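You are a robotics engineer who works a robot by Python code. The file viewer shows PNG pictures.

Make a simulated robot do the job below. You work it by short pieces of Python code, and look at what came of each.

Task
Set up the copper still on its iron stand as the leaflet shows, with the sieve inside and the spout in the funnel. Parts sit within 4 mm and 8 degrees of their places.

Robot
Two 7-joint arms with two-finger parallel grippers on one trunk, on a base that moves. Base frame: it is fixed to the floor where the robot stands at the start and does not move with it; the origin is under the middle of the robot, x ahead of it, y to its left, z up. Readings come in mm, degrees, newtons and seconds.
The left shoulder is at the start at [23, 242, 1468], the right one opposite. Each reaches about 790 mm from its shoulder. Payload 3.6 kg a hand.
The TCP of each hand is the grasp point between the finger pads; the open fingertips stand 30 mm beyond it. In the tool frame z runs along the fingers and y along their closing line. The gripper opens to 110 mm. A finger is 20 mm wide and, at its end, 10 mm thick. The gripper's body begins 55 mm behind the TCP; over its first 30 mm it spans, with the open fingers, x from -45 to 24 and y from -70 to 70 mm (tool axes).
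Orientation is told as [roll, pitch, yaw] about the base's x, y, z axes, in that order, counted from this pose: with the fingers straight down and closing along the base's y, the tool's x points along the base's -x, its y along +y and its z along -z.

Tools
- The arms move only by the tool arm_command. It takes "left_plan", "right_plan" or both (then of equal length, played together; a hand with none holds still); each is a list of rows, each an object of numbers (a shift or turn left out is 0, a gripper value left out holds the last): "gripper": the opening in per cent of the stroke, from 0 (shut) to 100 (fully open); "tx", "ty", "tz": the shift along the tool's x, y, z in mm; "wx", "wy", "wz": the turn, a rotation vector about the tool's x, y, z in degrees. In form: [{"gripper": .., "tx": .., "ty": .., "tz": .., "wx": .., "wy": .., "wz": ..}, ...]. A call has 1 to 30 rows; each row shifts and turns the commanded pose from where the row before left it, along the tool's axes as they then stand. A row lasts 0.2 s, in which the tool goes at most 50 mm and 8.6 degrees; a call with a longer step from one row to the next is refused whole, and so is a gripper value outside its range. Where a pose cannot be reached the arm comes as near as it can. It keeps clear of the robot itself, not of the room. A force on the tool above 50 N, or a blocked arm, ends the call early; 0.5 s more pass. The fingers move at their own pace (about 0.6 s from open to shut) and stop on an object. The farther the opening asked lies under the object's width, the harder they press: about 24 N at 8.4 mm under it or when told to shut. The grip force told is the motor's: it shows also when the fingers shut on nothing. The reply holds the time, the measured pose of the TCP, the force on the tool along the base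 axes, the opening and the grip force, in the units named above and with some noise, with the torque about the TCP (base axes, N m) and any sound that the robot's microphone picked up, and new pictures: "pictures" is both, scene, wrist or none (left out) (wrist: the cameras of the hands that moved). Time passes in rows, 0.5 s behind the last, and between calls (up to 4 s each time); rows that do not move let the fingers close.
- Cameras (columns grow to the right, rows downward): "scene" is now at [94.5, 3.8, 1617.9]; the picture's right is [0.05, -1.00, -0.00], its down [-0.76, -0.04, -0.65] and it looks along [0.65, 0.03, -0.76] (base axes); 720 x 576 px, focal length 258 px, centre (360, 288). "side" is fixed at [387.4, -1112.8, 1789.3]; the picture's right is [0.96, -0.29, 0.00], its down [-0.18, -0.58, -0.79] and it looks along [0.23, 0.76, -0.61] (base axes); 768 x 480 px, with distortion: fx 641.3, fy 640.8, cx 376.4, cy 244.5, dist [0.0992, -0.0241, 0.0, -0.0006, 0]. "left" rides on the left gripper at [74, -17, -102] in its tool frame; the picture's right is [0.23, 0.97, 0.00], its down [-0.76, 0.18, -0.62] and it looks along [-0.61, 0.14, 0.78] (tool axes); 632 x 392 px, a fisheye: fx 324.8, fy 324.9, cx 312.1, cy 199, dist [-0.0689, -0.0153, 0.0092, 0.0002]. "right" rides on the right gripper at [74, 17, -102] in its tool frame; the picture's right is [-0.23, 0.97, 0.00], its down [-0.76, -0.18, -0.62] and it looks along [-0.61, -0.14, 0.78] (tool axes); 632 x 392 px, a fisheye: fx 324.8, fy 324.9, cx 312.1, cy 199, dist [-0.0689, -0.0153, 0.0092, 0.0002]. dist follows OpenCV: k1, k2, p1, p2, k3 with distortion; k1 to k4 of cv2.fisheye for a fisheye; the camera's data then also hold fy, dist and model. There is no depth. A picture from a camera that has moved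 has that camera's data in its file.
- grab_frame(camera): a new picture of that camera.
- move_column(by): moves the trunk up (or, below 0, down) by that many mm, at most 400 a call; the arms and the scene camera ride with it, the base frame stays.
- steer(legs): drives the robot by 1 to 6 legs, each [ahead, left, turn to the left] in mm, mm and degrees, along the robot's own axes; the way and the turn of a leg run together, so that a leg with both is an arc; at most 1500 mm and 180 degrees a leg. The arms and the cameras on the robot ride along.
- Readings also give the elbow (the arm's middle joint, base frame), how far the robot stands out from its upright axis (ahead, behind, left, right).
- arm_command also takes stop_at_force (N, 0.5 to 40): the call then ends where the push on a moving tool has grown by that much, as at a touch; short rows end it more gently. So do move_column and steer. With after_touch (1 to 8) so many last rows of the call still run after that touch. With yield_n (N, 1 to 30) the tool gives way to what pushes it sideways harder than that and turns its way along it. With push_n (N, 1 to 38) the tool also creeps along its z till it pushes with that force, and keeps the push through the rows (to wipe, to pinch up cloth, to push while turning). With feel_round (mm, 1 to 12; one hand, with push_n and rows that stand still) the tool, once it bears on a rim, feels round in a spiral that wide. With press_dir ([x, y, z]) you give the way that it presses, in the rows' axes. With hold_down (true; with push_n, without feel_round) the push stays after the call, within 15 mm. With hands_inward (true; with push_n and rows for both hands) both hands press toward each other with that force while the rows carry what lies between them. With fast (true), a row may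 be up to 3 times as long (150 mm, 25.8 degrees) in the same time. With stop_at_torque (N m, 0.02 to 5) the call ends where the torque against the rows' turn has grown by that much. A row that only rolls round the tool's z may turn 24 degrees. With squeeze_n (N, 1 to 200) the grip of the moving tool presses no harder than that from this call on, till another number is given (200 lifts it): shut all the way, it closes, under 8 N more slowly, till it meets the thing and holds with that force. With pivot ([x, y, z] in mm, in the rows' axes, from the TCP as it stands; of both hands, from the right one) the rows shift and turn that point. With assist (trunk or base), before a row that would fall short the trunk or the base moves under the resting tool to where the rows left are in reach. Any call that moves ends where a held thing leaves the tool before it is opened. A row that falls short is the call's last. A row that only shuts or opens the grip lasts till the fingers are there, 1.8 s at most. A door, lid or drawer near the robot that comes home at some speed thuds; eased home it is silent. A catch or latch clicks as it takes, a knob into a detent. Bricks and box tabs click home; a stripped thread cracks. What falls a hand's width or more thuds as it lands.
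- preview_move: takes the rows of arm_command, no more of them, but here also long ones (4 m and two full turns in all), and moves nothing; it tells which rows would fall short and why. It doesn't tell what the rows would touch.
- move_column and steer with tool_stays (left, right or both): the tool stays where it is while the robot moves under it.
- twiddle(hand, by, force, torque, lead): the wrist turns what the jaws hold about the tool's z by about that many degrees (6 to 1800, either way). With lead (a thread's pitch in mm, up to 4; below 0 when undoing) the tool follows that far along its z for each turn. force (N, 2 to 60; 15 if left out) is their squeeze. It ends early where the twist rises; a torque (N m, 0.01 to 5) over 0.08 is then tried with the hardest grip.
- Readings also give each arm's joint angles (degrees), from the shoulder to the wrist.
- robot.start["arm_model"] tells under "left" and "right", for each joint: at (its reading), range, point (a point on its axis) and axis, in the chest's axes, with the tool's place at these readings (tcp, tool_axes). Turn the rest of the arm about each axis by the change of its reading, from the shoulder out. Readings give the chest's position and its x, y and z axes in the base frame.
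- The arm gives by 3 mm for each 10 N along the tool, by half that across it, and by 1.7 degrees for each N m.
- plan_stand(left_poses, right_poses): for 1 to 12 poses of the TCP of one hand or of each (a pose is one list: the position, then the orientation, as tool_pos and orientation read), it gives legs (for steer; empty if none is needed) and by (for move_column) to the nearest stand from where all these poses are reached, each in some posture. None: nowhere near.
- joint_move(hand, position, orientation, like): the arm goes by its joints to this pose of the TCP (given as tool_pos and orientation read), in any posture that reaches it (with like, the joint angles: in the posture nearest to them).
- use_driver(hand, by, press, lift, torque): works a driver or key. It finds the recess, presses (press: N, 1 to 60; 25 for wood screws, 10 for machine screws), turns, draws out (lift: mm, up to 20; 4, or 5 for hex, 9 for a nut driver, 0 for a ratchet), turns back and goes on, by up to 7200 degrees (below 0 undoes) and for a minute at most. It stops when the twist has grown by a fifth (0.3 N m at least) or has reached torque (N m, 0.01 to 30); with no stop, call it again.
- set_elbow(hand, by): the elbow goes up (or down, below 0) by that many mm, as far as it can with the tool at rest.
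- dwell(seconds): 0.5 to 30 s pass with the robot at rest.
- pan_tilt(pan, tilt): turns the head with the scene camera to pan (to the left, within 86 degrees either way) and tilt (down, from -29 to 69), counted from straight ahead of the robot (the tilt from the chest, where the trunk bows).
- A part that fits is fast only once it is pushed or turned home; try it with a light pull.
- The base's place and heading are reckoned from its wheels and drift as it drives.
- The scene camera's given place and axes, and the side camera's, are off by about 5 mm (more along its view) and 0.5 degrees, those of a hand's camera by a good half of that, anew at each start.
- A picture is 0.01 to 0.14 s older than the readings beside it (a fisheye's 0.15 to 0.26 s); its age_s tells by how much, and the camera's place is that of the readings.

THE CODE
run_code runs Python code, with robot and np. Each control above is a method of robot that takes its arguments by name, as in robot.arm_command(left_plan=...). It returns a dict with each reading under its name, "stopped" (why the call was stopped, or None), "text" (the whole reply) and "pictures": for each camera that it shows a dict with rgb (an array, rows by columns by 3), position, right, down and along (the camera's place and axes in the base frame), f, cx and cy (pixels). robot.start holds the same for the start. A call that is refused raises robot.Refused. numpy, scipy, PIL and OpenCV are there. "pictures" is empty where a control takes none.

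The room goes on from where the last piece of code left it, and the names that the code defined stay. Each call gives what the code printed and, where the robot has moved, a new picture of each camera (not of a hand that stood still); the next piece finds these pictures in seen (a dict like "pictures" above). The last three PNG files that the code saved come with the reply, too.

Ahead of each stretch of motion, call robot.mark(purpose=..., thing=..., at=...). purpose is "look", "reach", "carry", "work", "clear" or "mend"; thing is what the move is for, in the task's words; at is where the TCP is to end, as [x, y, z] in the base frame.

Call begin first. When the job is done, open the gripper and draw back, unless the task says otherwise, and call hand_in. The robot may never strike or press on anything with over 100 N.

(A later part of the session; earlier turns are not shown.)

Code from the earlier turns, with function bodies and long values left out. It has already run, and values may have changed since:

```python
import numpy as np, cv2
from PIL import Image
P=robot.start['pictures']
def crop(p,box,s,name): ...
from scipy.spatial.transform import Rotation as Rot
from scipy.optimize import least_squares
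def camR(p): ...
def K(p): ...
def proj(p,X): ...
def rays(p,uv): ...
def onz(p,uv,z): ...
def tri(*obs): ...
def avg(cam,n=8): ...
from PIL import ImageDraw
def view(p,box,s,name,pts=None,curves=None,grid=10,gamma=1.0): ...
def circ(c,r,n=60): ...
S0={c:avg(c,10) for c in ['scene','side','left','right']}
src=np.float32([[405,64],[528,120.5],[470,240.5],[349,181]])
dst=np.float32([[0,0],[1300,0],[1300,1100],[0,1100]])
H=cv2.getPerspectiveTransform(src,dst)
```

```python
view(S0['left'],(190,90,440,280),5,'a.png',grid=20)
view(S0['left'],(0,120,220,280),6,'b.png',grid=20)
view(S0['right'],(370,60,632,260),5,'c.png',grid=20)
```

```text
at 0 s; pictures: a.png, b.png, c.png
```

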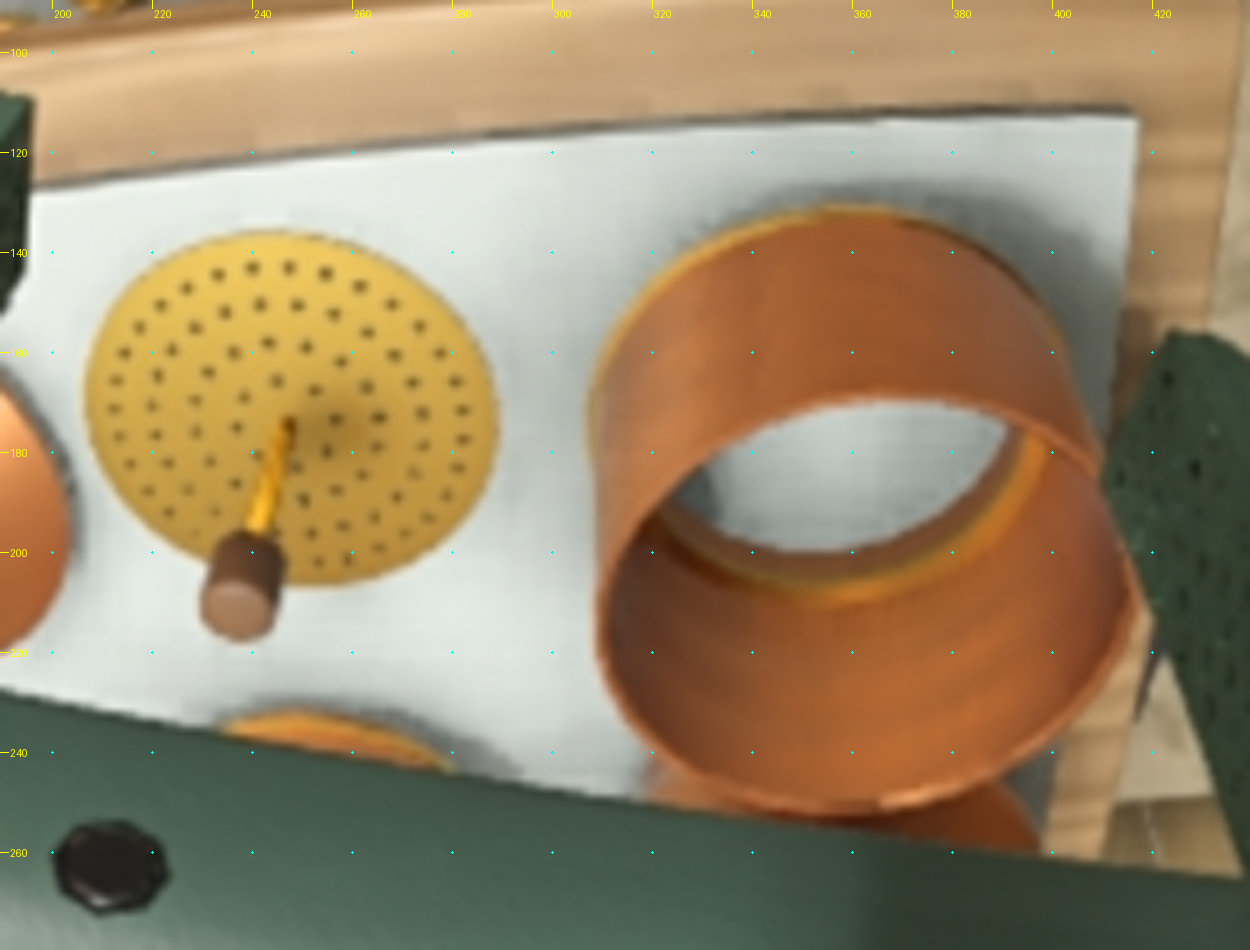

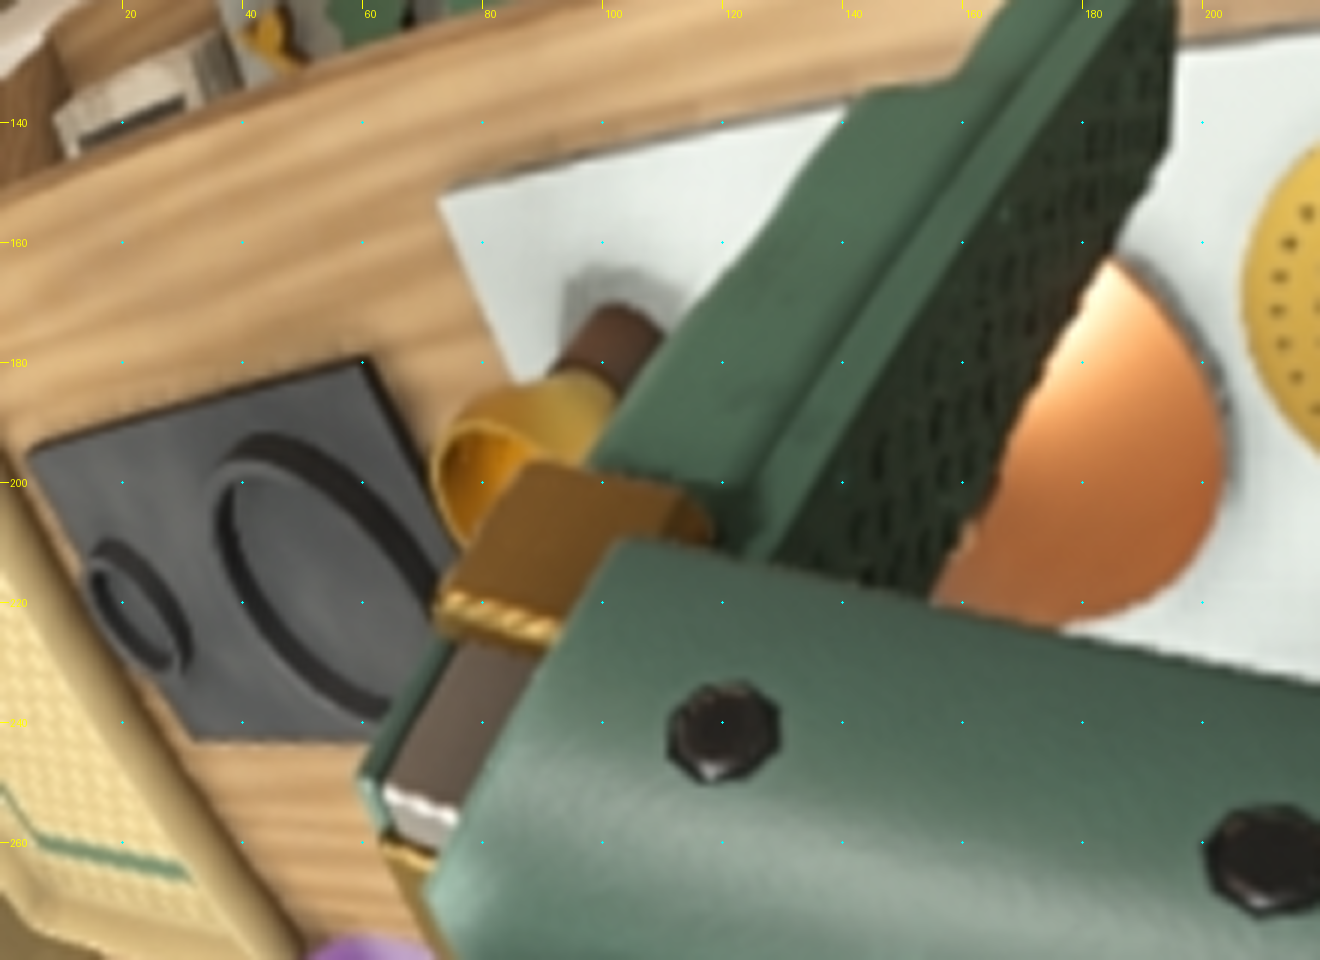

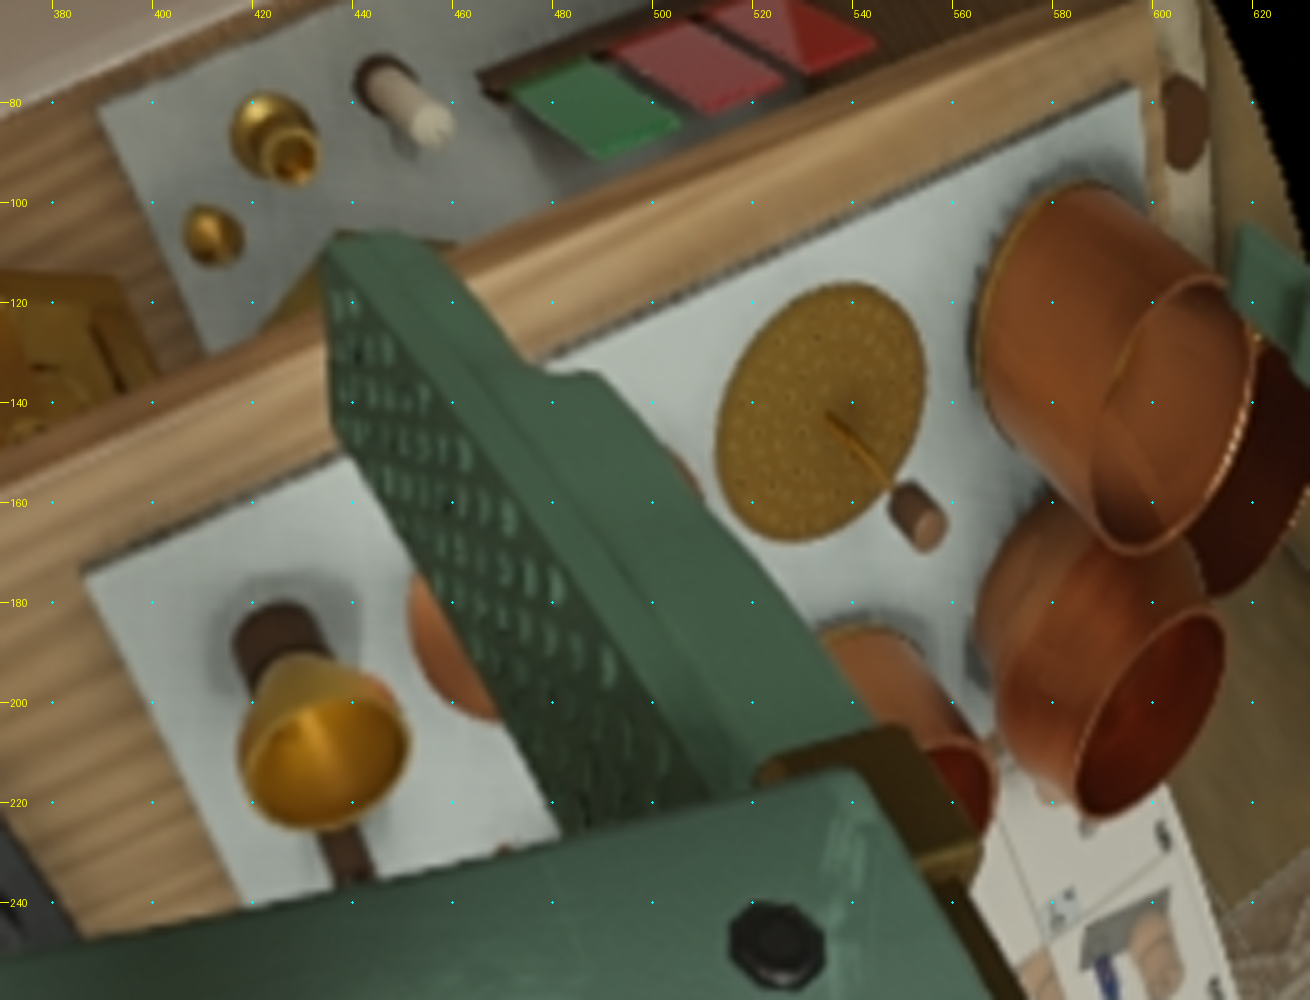

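```python
def px(box,s,X,Y): return (box[0]+(X+0.5)/s-0.5, box[1]+(Y+0.5)/s-0.5)
scA=lambda X,Y:px((270,225),8,X,Y); scB=lambda X,Y:px((400,235),11,X,Y)
siA=lambda X,Y:px((245,135),7,X,Y); siB=lambda X,Y:px((335,200),8,X,Y); siC=lambda X,Y:px((390,285),7,X,Y)
lA=lambda X,Y:px((190,90),5,X,Y); lB=lambda X,Y:px((0,120),6,X,Y); rA=lambda X,Y:px((370,60),5,X,Y)
OBS={
'matFR':{'scene':scA(1193,652),'side':siB(192,903),'left':lB(438,198),'right':rA(81,577)},
'matFL':{'side':siA(58,482),'left':lA(1139,118),'right':rA(1135,88)},
'sieveknob':{'side':siA(503,511),'left':lA(237,610),'right':rA(929,531),'scene':scA(523,548)},
'sievebase':{'side':siA(510,685),'left':lA(289,423),'right':rA(828,413),'scene':scA(537,650)},
'lidknob':{'side':siA(737,767),'scene':scA(811,521)},
'bottletop':{'side':siB(884,112),'scene':scA(954,94)},
'thermo':{'side':siB(566,411),'scene':scA(1002,337)},
'funnel':{'side':siB(258,524),'scene':scA(1062,491),'right':rA(326,762)},
'stFL':{'side':siC(42,262),'scene':scB(352,643),'left':lB(362,363)},
'stBL':{'side':siC(430,55),'scene':scB(168,341)},
'stBR':{'side':siC(1122,605),'scene':scB(808,204),'left':lB(193,742)},
'stFR':{'side':siC(711,880),'left':lB(28,455)},
}
for k,o in OBS.items():
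    print(k,tri(*[(S0[c],np.array(uv)) for c,uv in o.items()]))
view(S0['right'],(230,190,410,280),7,'a.png',grid=20,gamma=0.7)
```

```text
matFR (array([ 635.2, -182.6,  885.7]), [array([2.4, 1.5]), array([ 0.1, -2.4]), array([3.2, 1.2]), array([0.2, 0.5])])
matFL (array([486.5, 280. , 887.3]), [array([-0.8, -2. ]), array([1.3, 0.3]), array([-2.6, -0.4])])
sieveknob (array([617.1, 106. , 962.5]), [array([-0. , -2.5]), array([5. , 2.6]), array([-1.7, -0.3]), array([1.9, 1.5])])
sievebase (array([615.7, 105.7, 891.8]), [array([ 0.1, -2.4]), array([4. , 1.8]), array([-1.4,  0.8]), array([1.6, 1.8])])
lidknob (array([668.7,  -6.4, 924.5]), [array([ 1.4, -1.8]), array([0.4, 1.4])])
bottletop (array([ 866. ,  -65.5, 1005.3]), [array([ 0.9, -1.5]), array([0.2, 1. ])])
thermo (array([768.7, -90.6, 943.9]), [array([ 1. , -1.4]), array([0.3, 1. ])])
funnel (array([ 676.5, -114.7,  945.1]), [array([ 1.5, -1.3]), array([0.8, 0.9]), array([ 1.1, -1. ])])
stFL (array([ 697.6, -233.5,  886.7]), [array([-0.1, -1.9]), array([1.9, 1.1]), array([2.4, 1.4])])
stBL (array([ 842.2, -180. ,  881.7]), [array([ 1. , -1.4]), array([0.2, 0.9])])
stBR (array([ 925.6, -437.1,  888. ]), [array([-0.9, -1.9]), array([2.3, 0.4]), array([2.3, 0.6])])
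stFR (array([ 784.3, -492. ,  888.9]), [array([ 0.1, -0.1]), array([-0. , -0.1])])
at 0 s; pictures: a.png
```

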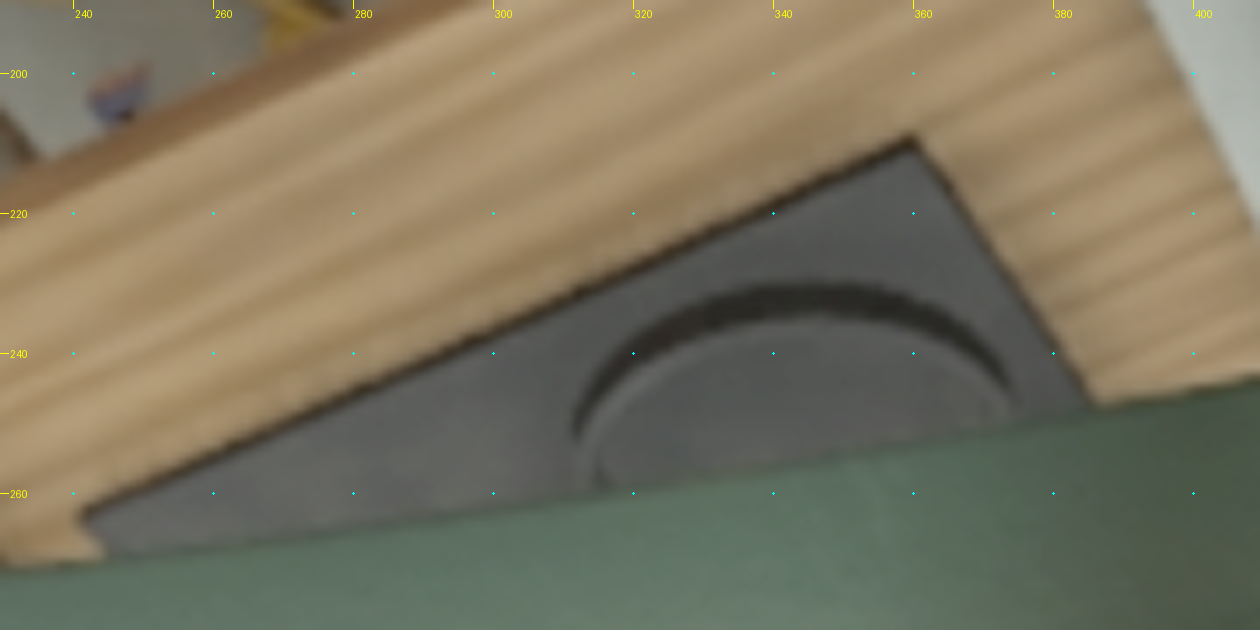

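```python
R0=np.diag([-1.,1,-1])
def toolR(o): return Rot.from_euler('xyz',o,degrees=True).as_matrix()@R0
def ori(R): return Rot.from_matrix(R@R0.T).as_euler('xyz',degrees=True)
st=robot.start
def tipsT(w=110): return np.array([[x,s*(w/2+t),30] for s in(-1,1) for t in (0,10) for x in(-10,10)],float)
def tips(r,h): return np.array(r[h+'_tool_pos'])+tipsT(r[h+'_grip_width'])@toolR(r[h+'_orientation']).T
view(S0['left'],(130,90,480,230),4,'a.png',pts=tips(st,'left'),grid=20,gamma=0.7)
view(S0['right'],(150,90,500,230),4,'b.png',pts=tips(st,'right'),grid=20,gamma=0.7)
view(S0['side'],(170,80,290,280),6,'c.png',pts=np.r_[tips(st,'right'),tips(st,'left')],grid=20,gamma=0.7)
```

```text
at 0 s; pictures: a.png, b.png, c.png
```

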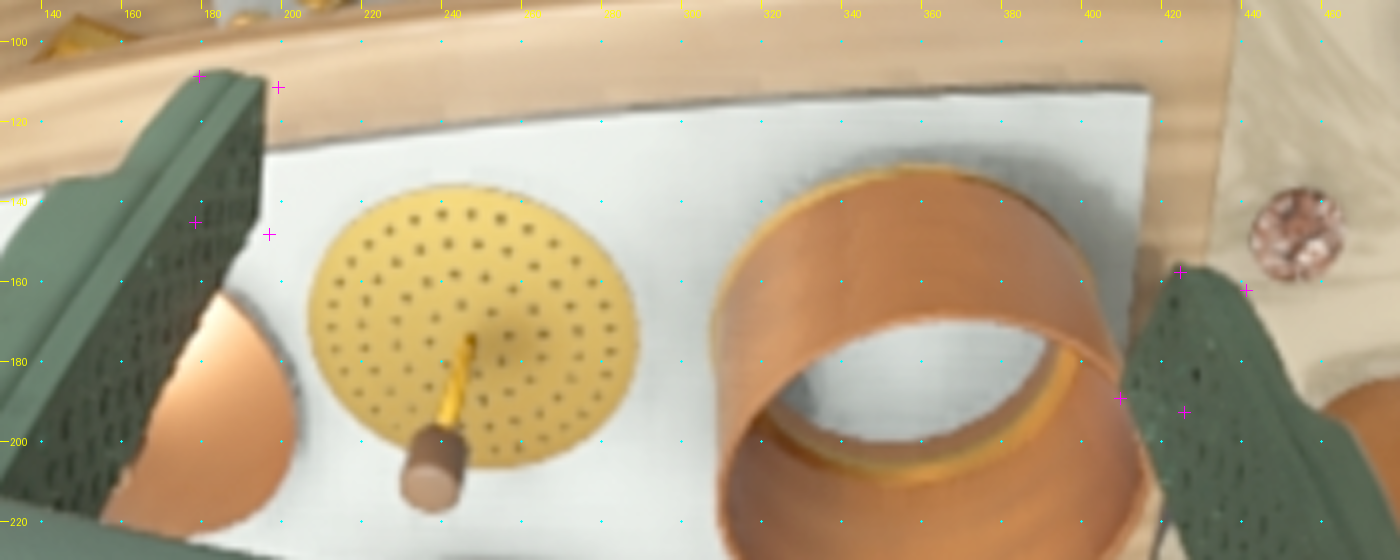

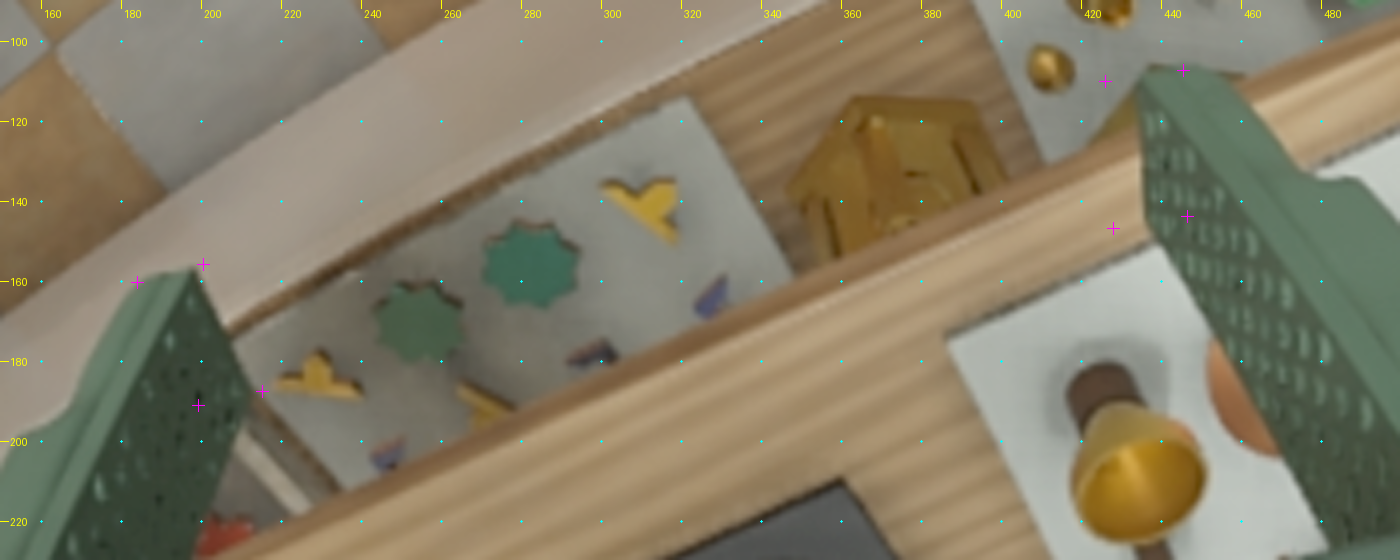

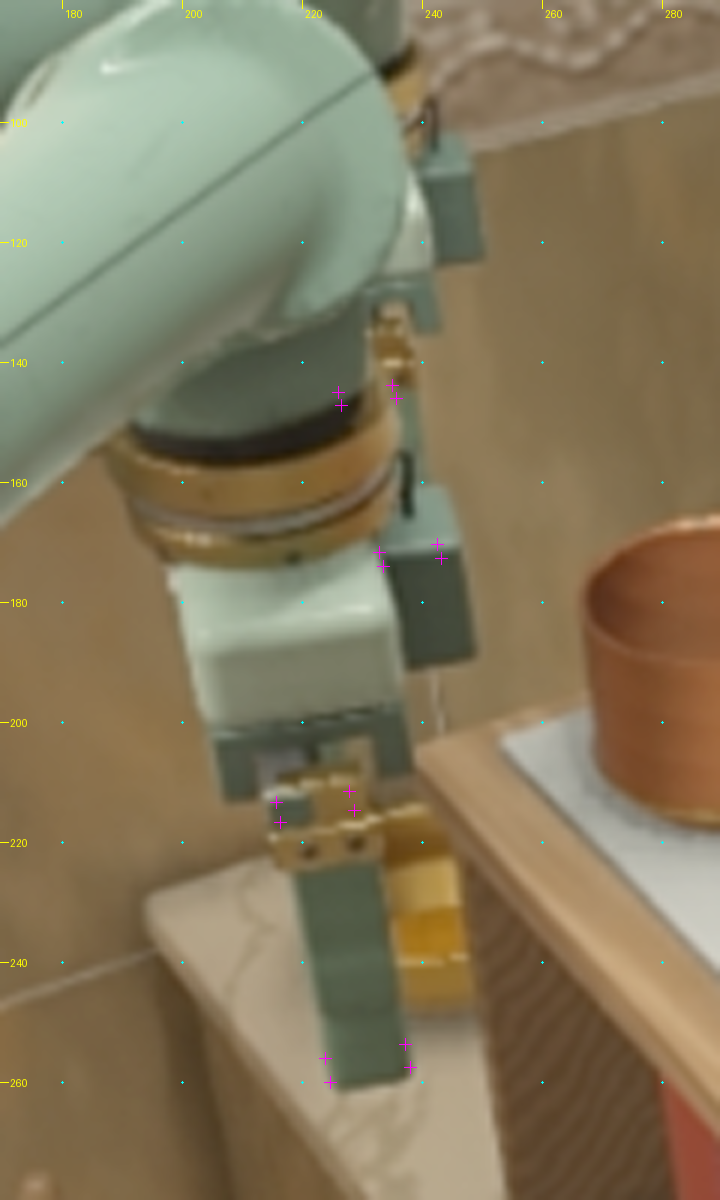

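```python
rB=lambda X,Y:px((230,190),7,X,Y)
OBS['stFL']['right']=rB(911,148); OBS['stFR']['right']=rB(78,524)
def adj(p,e):
    q=dict(p); R=camR(p); q['position']=p['position']+R@e[:3]
    R2=R@Rot.from_rotvec(np.radians(e[3:6])).as_matrix()
    q['right'],q['down'],q['along']=R2.T; return q
cams=['scene','side','left','right']
sig={'scene':[4,4,6,.4,.4,.4],'side':[4,4,6,.4,.4,.4],'left':[2,2,3,.25,.25,.25],'right':[2,2,3,.25,.25,.25]}
names=list(OBS)
X0=np.array([tri(*[(S0[c],np.array(uv)) for c,uv in OBS[k].items()])[0] for k in names])
tl=tips(st,'left'); tr=tips(st,'right')
# control points: inner tip corners
l4=lambda X,Y:px((130,90),4,X,Y); r4=lambda X,Y:px((150,90),4,X,Y); s6=lambda X,Y:px((170,80),6,X,Y)
CP=[('left',tl[1],l4(267,80),1.5),('left',tl[0],l4(260,218),2.5),('left',tl[5],l4(1175,264),1.5),
    ('right',tr[1],r4(194,268),1.5),('right',tr[0],r4(252,395),2.5),('right',tr[5],r4(1137,82),1.5),('right',tr[4],r4(1146,222),2.5),
    ('side',tr[3],s6(335,1091),.7),('side',tr[2],s6(412,1078),.7)]
def res(x):
    E=x[:24].reshape(4,6); X=x[24:].reshape(-1,3); C={c:adj(S0[c],E[i]) for i,c in enumerate(cams)}; r=[]
    for i,k in enumerate(names):
        for c,uv in OBS[k].items(): r+=list((proj(C[c],X[i])[0]-uv)/0.4)
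    for c,Xw,uv,s in CP: r+=list((proj(C[c],Xw)[0]-uv)/s)
    for i,c in enumerate(cams): r+=list(E[i]/sig[c])
    z=lambda k:X[names.index(k),2]
    r+=[(z('matFR')-z('matFL'))/.3]+[(z('stFL')-z(k))/.3 for k in('stBL','stBR','stFR')]
    return np.array(r)
sol=least_squares(res,np.r_[np.zeros(24),X0.ravel()],loss='soft_l1')
E={c:sol.x[6*i:6*i+6] for i,c in enumerate(cams)}; PT=dict(zip(names,sol.x[24:].reshape(-1,3)))
np.set_printoptions(suppress=True,precision=2,linewidth=150)
print(E); print({k:v.round(1) for k,v in PT.items()}); print(res(sol.x).round(1))
C0={c:adj(S0[c],E[c]) for c in cams}
```

```text
{'scene': array([ 3.84,  2.34, -5.03, -0.25,  0.39, -0.28]), 'side': array([ 0.39,  0.53,  0.28,  0.11, -0.06,  0.29]), 'left': array([0.77, 1.14, 0.83, 0.09, 0.08, 0.11]), 'right': array([-0.95, -1.28,  6.56, -0.03, -0.07, -0.04])}
{'matFR': array([ 632.4, -186. ,  886.5]), 'matFL': array([487.6, 280.4, 886.5]), 'sieveknob': array([615.3, 101.8, 962.4]), 'sievebase': array([613.8, 101.9, 891.9]), 'lidknob': array([662.2, -15.3, 930.7]), 'bottletop': array([ 859.3,  -73.9, 1009.8]), 'thermo': array([761.9, -99.2, 950. ]), 'funnel': array([ 669.6, -122.3,  951.1]), 'stFL': array([ 694.5, -237. ,  887.9]), 'stBL': array([ 834.3, -188.2,  888. ]), 'stBR': array([ 922.8, -440.7,  888. ]), 'stFR': array([ 783.3, -489.3,  887.9])}
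[ 0.4  1.   0.1 -0.4  0.4 -0.4 -0.1  0.6  0.  -0.5 -0.1  0.1 -0.2 -0.2 -0.2 -0.1  0.2  0.6 -0.3 -0.9  0.9 -0.   0.3 -0.3 -0.1 -0.6  0.1  0.9 -0.4
  0.7  0.1 -0.1  0.1  0.3 -0.1  0.1 -0.1 -0.3 -0.2  0.3 -0.1 -0.6 -0.2  0.8  0.5 -0.6  0.6  0.1 -0.3  0.2 -0.7  0.2 -1.3  0.7  0.2 -0.  -0.   0.5
 -0.6 -0.2  0.   0.2  0.2 -0.1  1.  -0.3  0.4 -0.8 -0.2 -0.2 -0.4 -0.5  0.2 -0.1 -0.   1.  -0.1 -0.1  0.1 -0.1  0.4  0.4 -0.3 -0.7 -0.4  0.9 -0.4
  0.3  0.3 -0.2  1.   0.6 -0.8 -0.6  1.  -0.7  0.1  0.1  0.   0.3 -0.1  0.7  0.4  0.6  0.3  0.4  0.3  0.4 -0.5 -0.6  2.2 -0.1 -0.3 -0.2  0.  -0.1
 -0.2  0.1]
at 0 s; pictures: none, as the robot has not moved
```

```python
def fitcirc(obs,c0,r0,z=None,xy=None):
    def unpack(x):
        c=np.array(x[:3]); 
        if z is not None: c[2]=z
        if xy is not None: c[:2]=xy
        return c,x[3]
    def rs(x):
        c,r=unpack(x); out=[]
        for p,uvs in obs:
            q=proj(p,circ(c,r,720))
            for uv in uvs:
                d=np.linalg.norm(q-uv,axis=1); i=d.argmin(); t=q[(i+1)%720]-q[i-1]; t/=np.linalg.norm(t)
                e=np.array(uv)-q[i]; out.append(e[0]*t[1]-e[1]*t[0])
        return np.array(out)
    s=least_squares(rs,np.r_[c0,r0],diff_step=1e-4,loss='soft_l1',f_scale=0.5); c,r=unpack(s.x)
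    return c.round(1),round(r,1),round(float(np.sqrt(np.mean(s.fun**2))),2)
L=lambda f,l:[f(*a) for a in l]
F={}
F['coltop']=fitcirc([(C0['side'],L(siA,[(153,315),(310,216),(487,295),(320,392),(200,365),(440,355),(215,238),(420,235)])),
  (C0['left'],L(lA,[(595,630),(880,391),(1145,590),(860,816),(690,468),(1070,440),(680,765),(1050,748)])),
  (C0['right'],L(rA,[(1207,274),(1135,557),(1258,370),(1088,470)]))],[565,225,970],55)
F['pottop']=fitcirc([(C0['side'],L(siA,[(521,170),(680,87),(836,160),(680,243),(570,220),(790,213),(570,112),(780,105)])),
  (C0['right'],L(rA,[(1195,607),(1100,819),(1227,650),(1071,780),(1115,667),(1185,760)]))],[680,245,990],52)
F['headtop']=fitcirc([(C0['side'],L(siA,[(750,385),(925,288),(1104,380),(925,477),(800,449),(1050,449),(800,317),(1050,315)])),
  (C0['scene'],L(scA,[(377,290),(510,189),(634,270),(520,372),(600,338),(410,225),(600,213)])),
  (C0['right'],L(rA,[(960,741),(997,790)]))],[760,90,970],55)
F['lid']=fitcirc([(C0['side'],L(siA,[(547,855),(745,733),(933,850),(720,982),(600,940),(610,770),(880,772)])),
  (C0['scene'],L(scA,[(671,575),(805,465),(946,575),(815,687),(715,655),(905,655),(710,497),(900,495)])),
  (C0['left'],L(lB,[(1226,460),(1112,259),(1190,340),(1170,588),(1070,622)]))],[662,-15,900],58)
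F['sieve']=fitcirc([(C0['side'],L(siA,[(358,695),(520,594),(675,685),(510,784)])),
  (C0['left'],L(lA,[(84,395),(275,230),(499,420),(320,587),(440,540),(140,275),(430,288),(140,515)])),
  (C0['right'],L(rA,[(845,282),(926,380),(790,543),(715,450)]))],[614,102,890],50)
F['funnel']=fitcirc([(C0['side'],L(siB,[(152,525),(258,456),(364,522),(258,593)])),
  (C0['scene'],L(scA,[(1000,488),(1062,441),(1124,492),(1064,542)])),
  (C0['right'],L(rA,[(243,775),(410,745),(320,831),(335,694)]))],[670,-122,950],27)
F['bigin']=fitcirc([(C0['side'],L(siC,[(220,255),(395,136),(606,285),(430,404),(280,165),(540,187),(290,365),(560,365)])),
  (C0['scene'],L(scB,[(410,310),(612,440),(540,348),(320,342),(298,390)]))],[790,-295,900],50)
F['bigoutbot']=fitcirc([(C0['side'],L(siC,[(196,295),(430,451),(290,414),(570,410),(630,325)])),
  (C0['scene'],L(scB,[(274,425),(480,565),(350,527),(590,528)])),(C0['right'],L(rB,[(572,430),(810,281),(1010,380),(660,322),(930,305)]))],[790,-295,888],56)
F['smallin']=fitcirc([(C0['side'],L(siC,[(710,590),(795,533),(920,630),(835,689),(745,660),(885,570)])),
  (C0['scene'],L(scB,[(815,284),(772,303),(870,296)]))],[835,-425,900],25,z=F['bigin'][0][2])
for k,v in F.items(): print(k,v)
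cs=[circ(v[0],v[1]) for v in F.values()]
view(C0['side'],(245,135,425,295),7,'a.png',curves=cs)
view(C0['side'],(390,285,560,420),7,'b.png',curves=cs,gamma=0.7)
```

```text
coltop (array([580.4, 232.7, 972.8]), np.float64(57.7), 0.57)
pottop (array([721.1, 273.5, 981.4]), np.float64(56.0), 0.39)
headtop (array([769.1, 127.6, 968.2]), np.float64(59.7), 0.24)
lid (array([662.2, -14.8, 895.6]), np.float64(62.1), 0.3)
sieve (array([614.6, 101.2, 890.7]), np.float64(53.4), 0.35)
funnel (array([ 669.8, -122.2,  951.8]), np.float64(27.7), 0.27)
bigin (array([ 788.7, -281.9,  900.9]), np.float64(53.4), 0.31)
bigoutbot (array([ 789.8, -281.5,  890.8]), np.float64(60.8), 0.18)
smallin (array([ 839. , -429. ,  900.9]), np.float64(26.1), 0.25)
at 0 s; pictures: a.png, b.png
```

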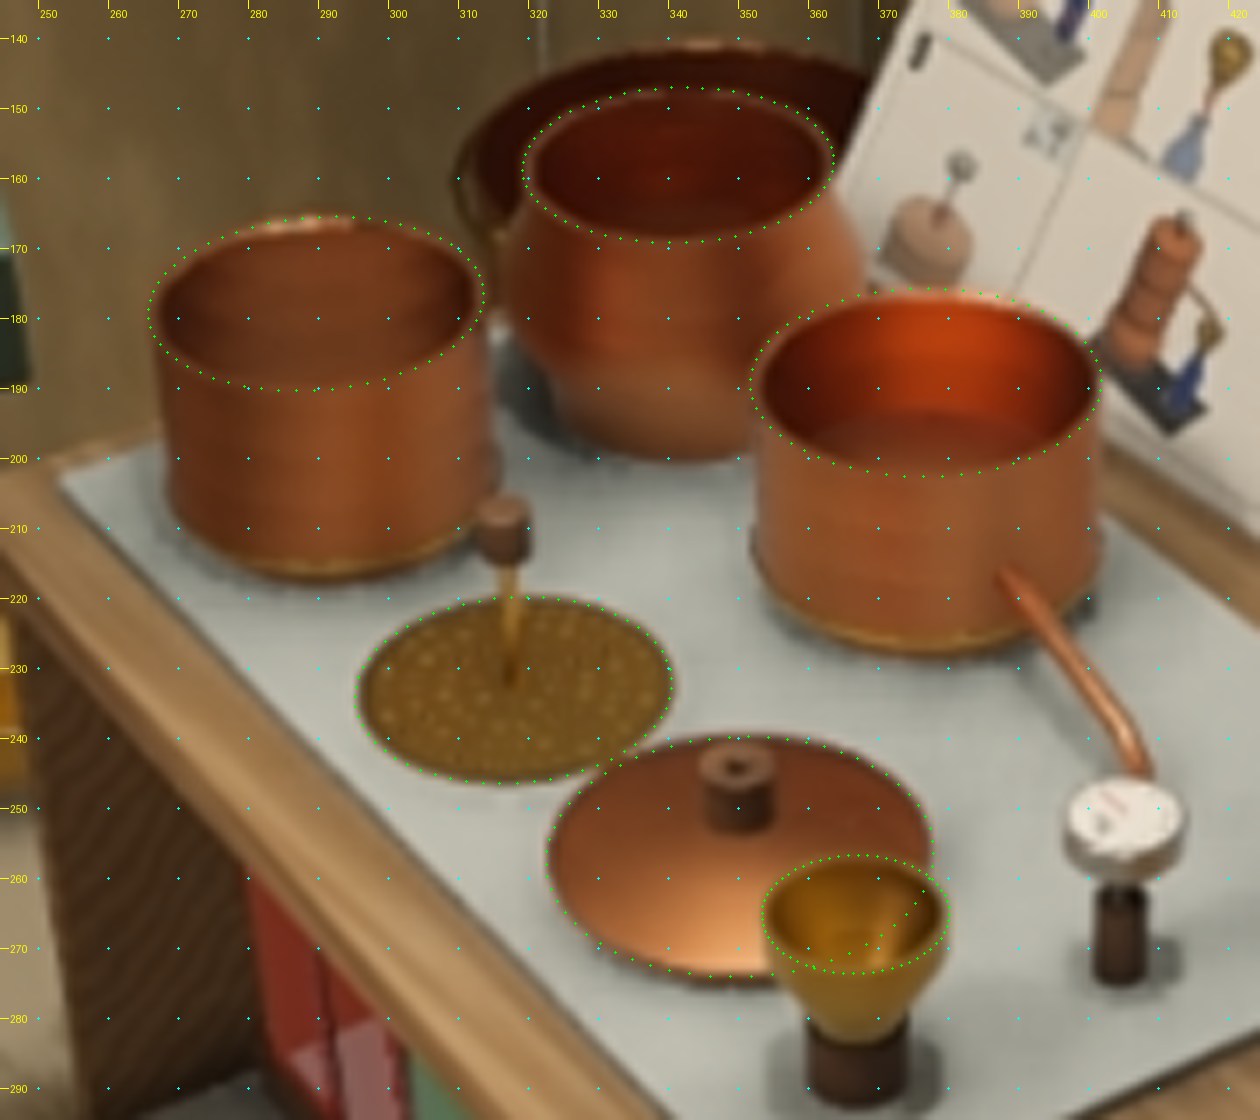

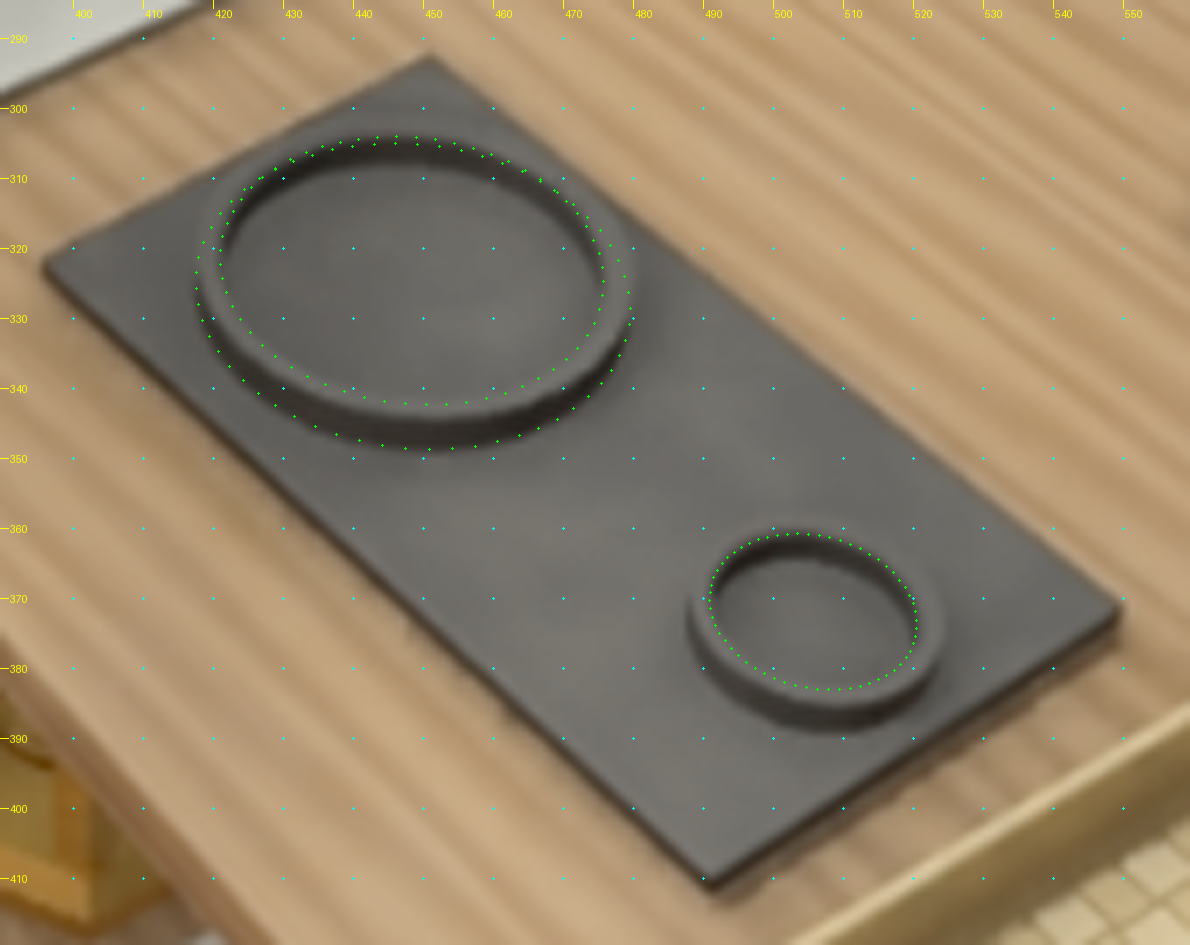

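```python
def sil(p,uv,xy):
    # radius and height where a silhouette ray passes the upright axis
    out=[]
    for d in rays(p,uv):
        o=p['position']; t=np.dot(np.array(xy)-o[:2],d[:2])/np.dot(d[:2],d[:2]); X=o+t*d
        out.append((round(np.linalg.norm(X[:2]-xy),1),round(X[2],1)))
    return np.array(out)
view(C0['side'],(305,138,380,210),14,'a.png',gamma=0.6)
view(C0['right'],(550,145,630,235),12,'b.png',gamma=0.6)
a6=lambda X,Y:px((350,50),6,X,Y); b7=lambda X,Y:px((240,160),7,X,Y)
for n,a,b in [('TL',(331,86),(93,196)),('TR',(1069,424),(867,78)),('BR',(720,1143),(940,605))]:
    print('leaflet',n,tri((C0['side'],np.array(a6(*a))),(C0['scene'],np.array(b7(*b)))))
print('spout tip',tri((C0['side'],np.array(siB(587,368))),(C0['scene'],np.array(scA(832,366)))))
print('spout bend',tri((C0['side'],np.array(siB(564,308))),(C0['scene'],np.array(scA(815,334)))))
print('bottle',sil(C0['side'],L(siB,[(842,112),(927,112),(842,165),(920,165),(781,255),(960,262),(774,470),(942,470)]),PT['bottletop'][:2]))
print('thermo',sil(C0['side'],L(siB,[(497,411),(635,411),(496,440),(633,440),(530,510),(594,510),(529,590),(591,590)]),PT['thermo'][:2]))
print('lidknob',sil(C0['side'],L(siB,[(79,357),(165,357),(82,410),(166,410)]),PT['lidknob'][:2]))
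print('sieveknob',sil(C0['left'],L(lA,[(200,605),(276,615),(215,555),(287,565)]),PT['sieveknob'][:2]))
print('table edge',onz(C0['side'],[siA(0,560),siA(380,1050),siC(0,640)],883))
print(onz(C0['scene'],[(308,414),(560,345),(616,311)],0))
print(tri((C0['scene'],np.array((293,385.))),(C0['side'],np.array((260,310.)))))
```

```text
leaflet TL (array([ 937.7,  422.2, 1141.9]), [array([-0. ,  0.1]), array([-0., -0.])])
leaflet TR (array([1089.1,   32.5, 1142.2]), [array([ 0.1, -0.3]), array([0. , 0.2])])
leaflet BR (array([949.9, -23.2, 882.1]), [array([-0. ,  0.1]), array([-0., -0.])])
spout tip (array([793.9, -22.8, 897.5]), [array([-1. ,  1.4]), array([-0.2, -1. ])])
spout bend (array([791.5, -14.5, 917. ]), [array([-0.2,  0.3]), array([-0. , -0.2])])
bottle [[  11.1 1009.1]
 [  11.4 1010.9]
 [  10.1  991.9]
 [  10.7  993.6]
 [  25.   960.9]
 [  23.5  962.7]
 [  23.4  885.8]
 [  23.5  890.3]]
thermo [[ 18.2 949.8]
 [ 18.5 951.2]
 [ 18.3 940. ]
 [ 18.2 941.4]
 [  8.8 916.1]
 [  8.5 916.8]
 [  8.6 887.9]
 [  8.4 888.6]]
lidknob [[ 12.1 931.1]
 [ 11.7 930. ]
 [ 11.9 912.5]
 [ 11.5 911.4]]
sieveknob [[  8.2 964. ]
 [  8.4 960.6]
 [  8.1 946.8]
 [  8.2 943.5]]
table edge [[ 460.87  241.14  883.  ]
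 [ 534.55  -60.34  883.  ]
 [ 641.21 -361.92  883.  ]]
[[  476.97   308.38     0.  ]
 [ 1010.31 -1363.14     0.  ]
 [ 1330.24 -1927.66     0.  ]]
(array([465.1, 295.3, 511.1]), [array([-0., -0.]), array([-0.,  0.])])
at 0 s; pictures: a.png, b.png
```

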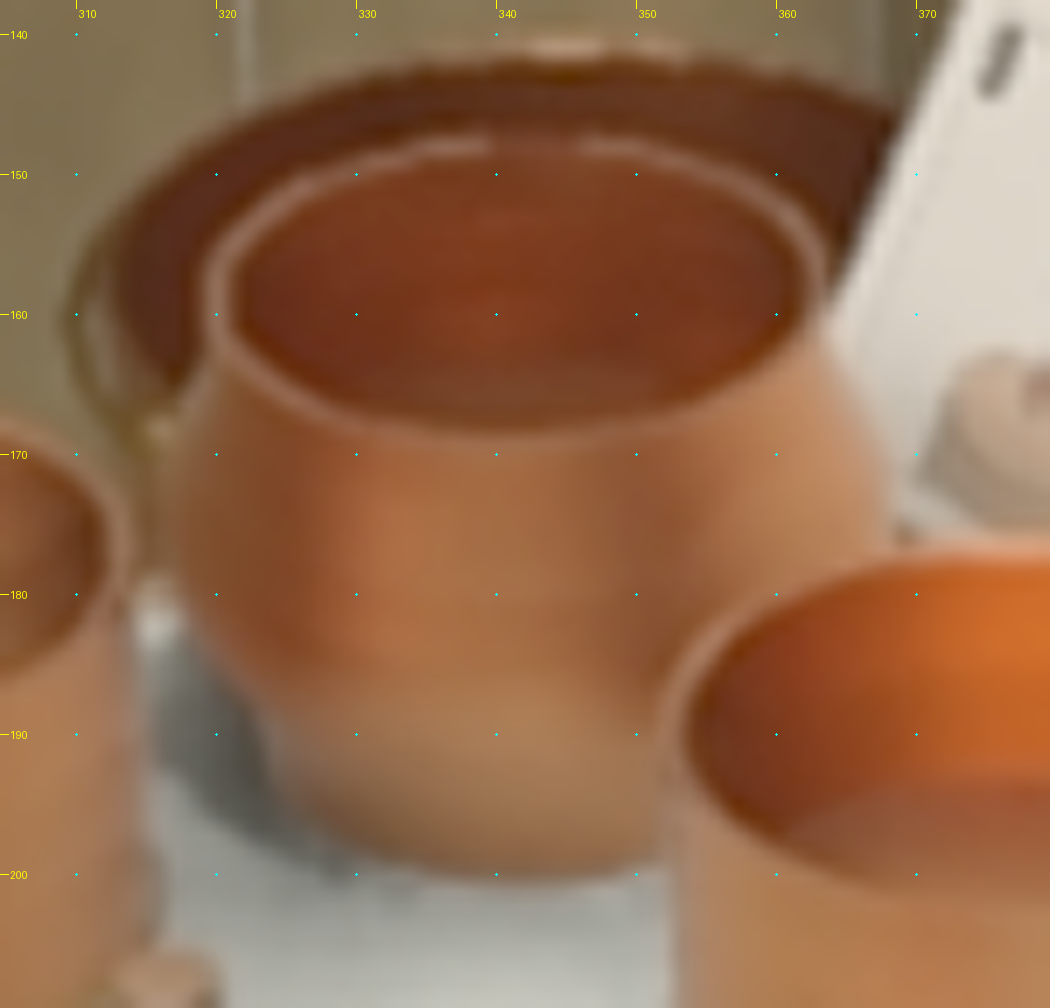

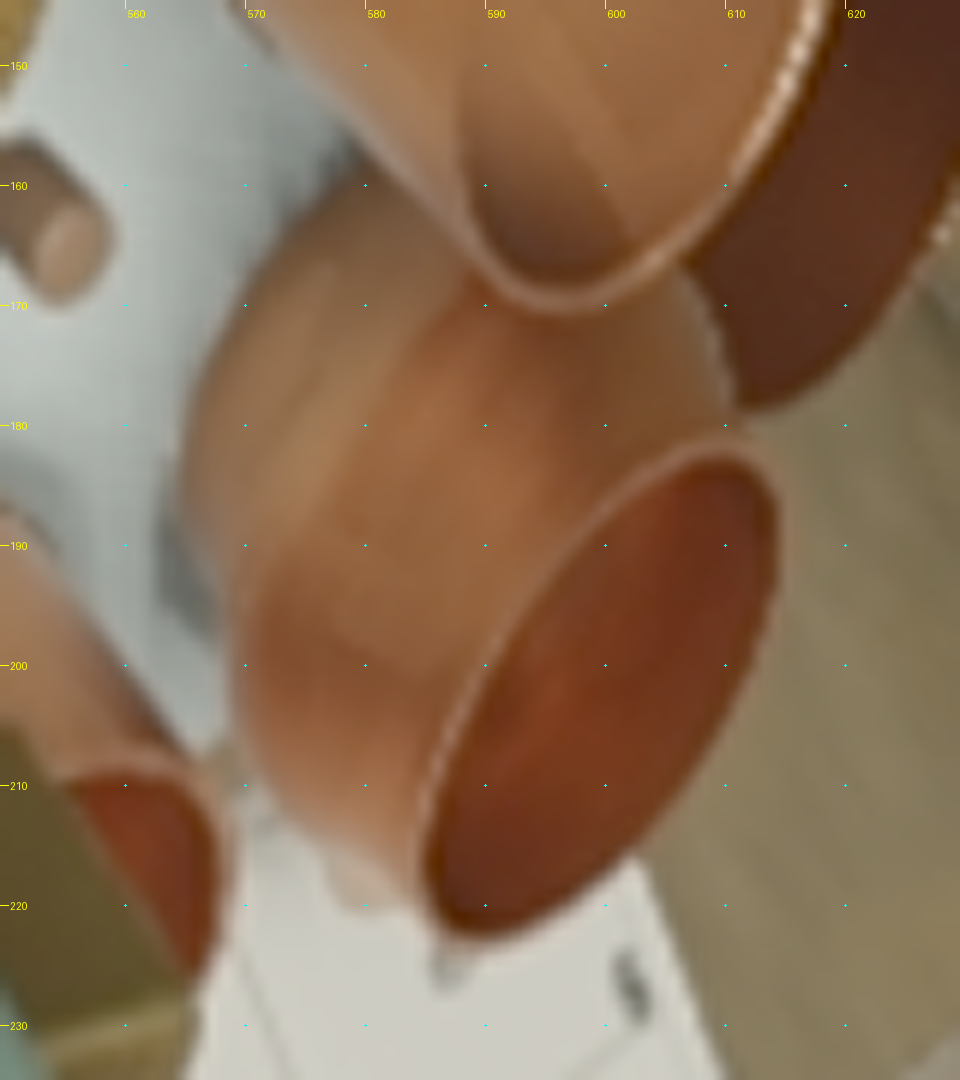

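```python
TY=17.3
Ru=Rot.from_euler('z',TY,degrees=True).as_matrix()
uv_=lambda X:(np.array(X,float)@Ru)
print('tub top edge',uv_(onz(C0['scene'],[(293,385),(450,350),(616,311)],511)))
print('tub via right cam',uv_(onz(C0['right'],[(300,72),(450,8),(110,240)],0)),uv_(onz(C0['right'],[(330,97),(500,33)],511)))
print('toilet',uv_(onz(C0['scene'],[(580,450),(640,422)],420)),'brush',uv_(onz(C0['scene'],[(570,392)],0)))
print('rug',uv_(onz(C0['scene'],[(336,430),(447,398)],0)))
AM=st['arm_model']
def fk(h,q):
    m=AM[h]; pts=np.array(m['point'],float); ax=np.array(m['axis'],float); tcp=np.array(m['tcp'],float); R=np.array(m['tool_axes'],float).T
    for i in range(7):
        Q=Rot.from_rotvec(ax[i]/np.linalg.norm(ax[i])*np.radians(q[i]-m['at'][i])).as_matrix(); o=pts[i].copy()
        pts[i+1:]=(pts[i+1:]-o)@Q.T+o; ax[i+1:]=ax[i+1:]@Q.T; tcp=Q@(tcp-o)+o; R=Q@R
    return tcp,R,pts
for e in [2,10,20,30,40,50,60,70,90]:
    q=list(AM['left']['at']); q[3]=e; t,R,p=fk('left',q); print(e,np.linalg.norm(p[5]-p[1]).round())
def pose_uv(u,v,z,yaw,pitch=0,roll=0): return list((Ru@[u,v,z]).round(1))+[roll,pitch,yaw+TY]
lp=[pose_uv(770,-8,975,20,-15,-13),pose_uv(623,-6,965,0),pose_uv(670,-503,1260,-30),pose_uv(670,-503,1050,-30),pose_uv(799,-325,970,-10,-15),pose_uv(674,-658,970,-45,-15)]
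r=robot.plan_stand(left_poses=lp); print(r['text'])
```

```text
tub top edge [[  531.73   143.67   511.  ]
 [  515.22  -582.57   511.  ]
 [  504.03 -1539.31   511.  ]]
tub via right cam [[  538.64  -553.38     0.  ]
 [  554.52   158.09     0.  ]
 [  735.63 -2267.7      0.  ]] [[ 522.18 -432.05  511.  ]
 [ 548.05   94.44  511.  ]]
toilet [[   25.3   -931.07   420.  ]
 [   46.36 -1260.62   420.  ]] brush [[  274.01 -1427.08     0.  ]]
rug [[ 425.26   10.94    0.  ]
 [ 429.14 -673.23    0.  ]]
2 601.0
10 603.0
20 601.0
30 595.0
40 584.0
50 569.0
60 549.0
70 525.0
90 466.0
legs: [[375.0, -375.0, 0.0]]
by: -200.0
at 0 s; pictures: scene, side
```

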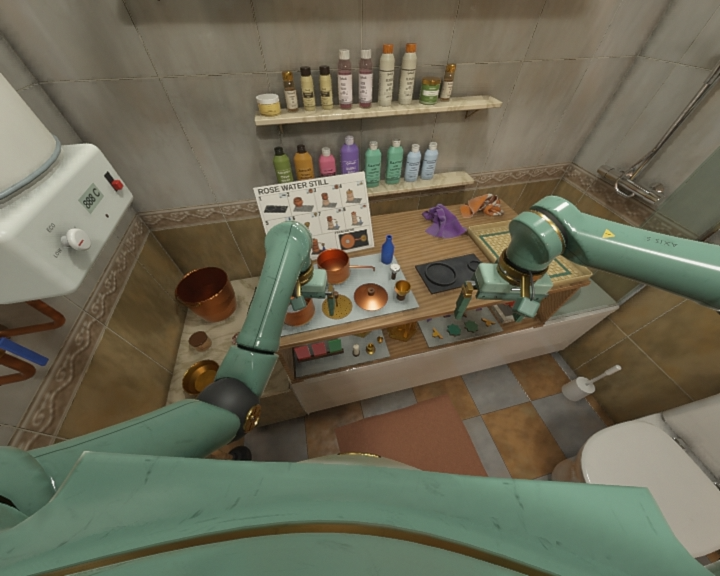

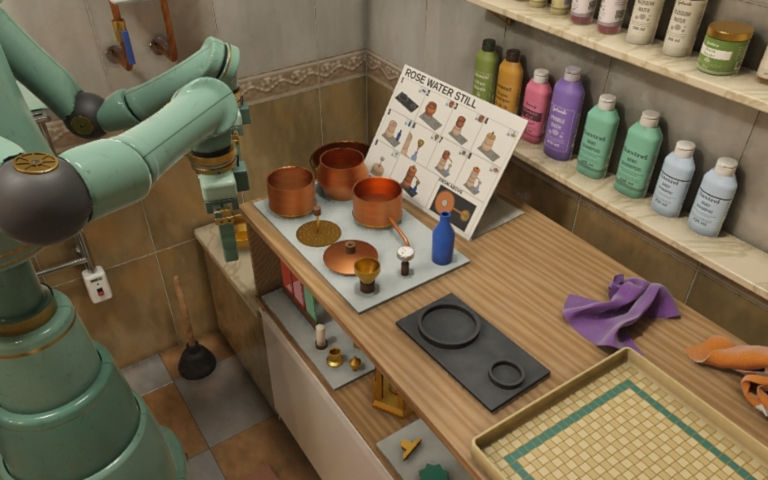

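```python
robot.mark(purpose='reach',thing='copper pot',at=list((Ru@[675,-310,1120]).round()))
r=robot.steer(legs=[[287,-419,17.4]]); print(r['text'])
r1=r
S1={c:avg(c,6) for c in cams}
```

```text
time_s: 3.9
left_tool_pos: [734.5, -99.9, 1120.6]
left_orientation: [0.0, 0.1, 17.2]
left_wrist_force: [-0.5, 0.1, 0.2]
left_moment: [-0.02, -0.04, 0.02]
left_grip_width: 110.1
left_finger_force: 0.0
left_joint angles: [27.4, -6.2, -10.8, 89.7, 70.7, -160.8, 83.5]
left_elbow: [465.4, -123.7, 1203.0]
right_tool_pos: [802.4, -493.0, 1206.7]
right_orientation: [0.1, 0.0, 17.2]
right_wrist_force: [-0.3, 0.3, 0.8]
right_moment: [0.0, -0.02, 0.03]
right_grip_width: 110.0
right_finger_force: 0.0
right_joint angles: [76.9, 54.1, -86.6, 111.8, -132.7, 103.8, -154.7]
right_elbow: [703.8, -760.8, 1421.1]
trunk travel left (down, up): [-582.0, 182.0]
robot x, y, heading: [344.0, -371.4, 17.3]
stands out: [501.0, 301.0, 301.0, 543.0]
chest position: [348.4, -370.6, 1468.0]
chest axes: [[0.9554, 0.2951, -0.0093], [-0.2951, 0.9555, -0.0003], [0.0088, 0.003, 1.0]]
head pan, tilt: [2.9, 49.7]
at 4 s; pictures: scene, right, left, side
```

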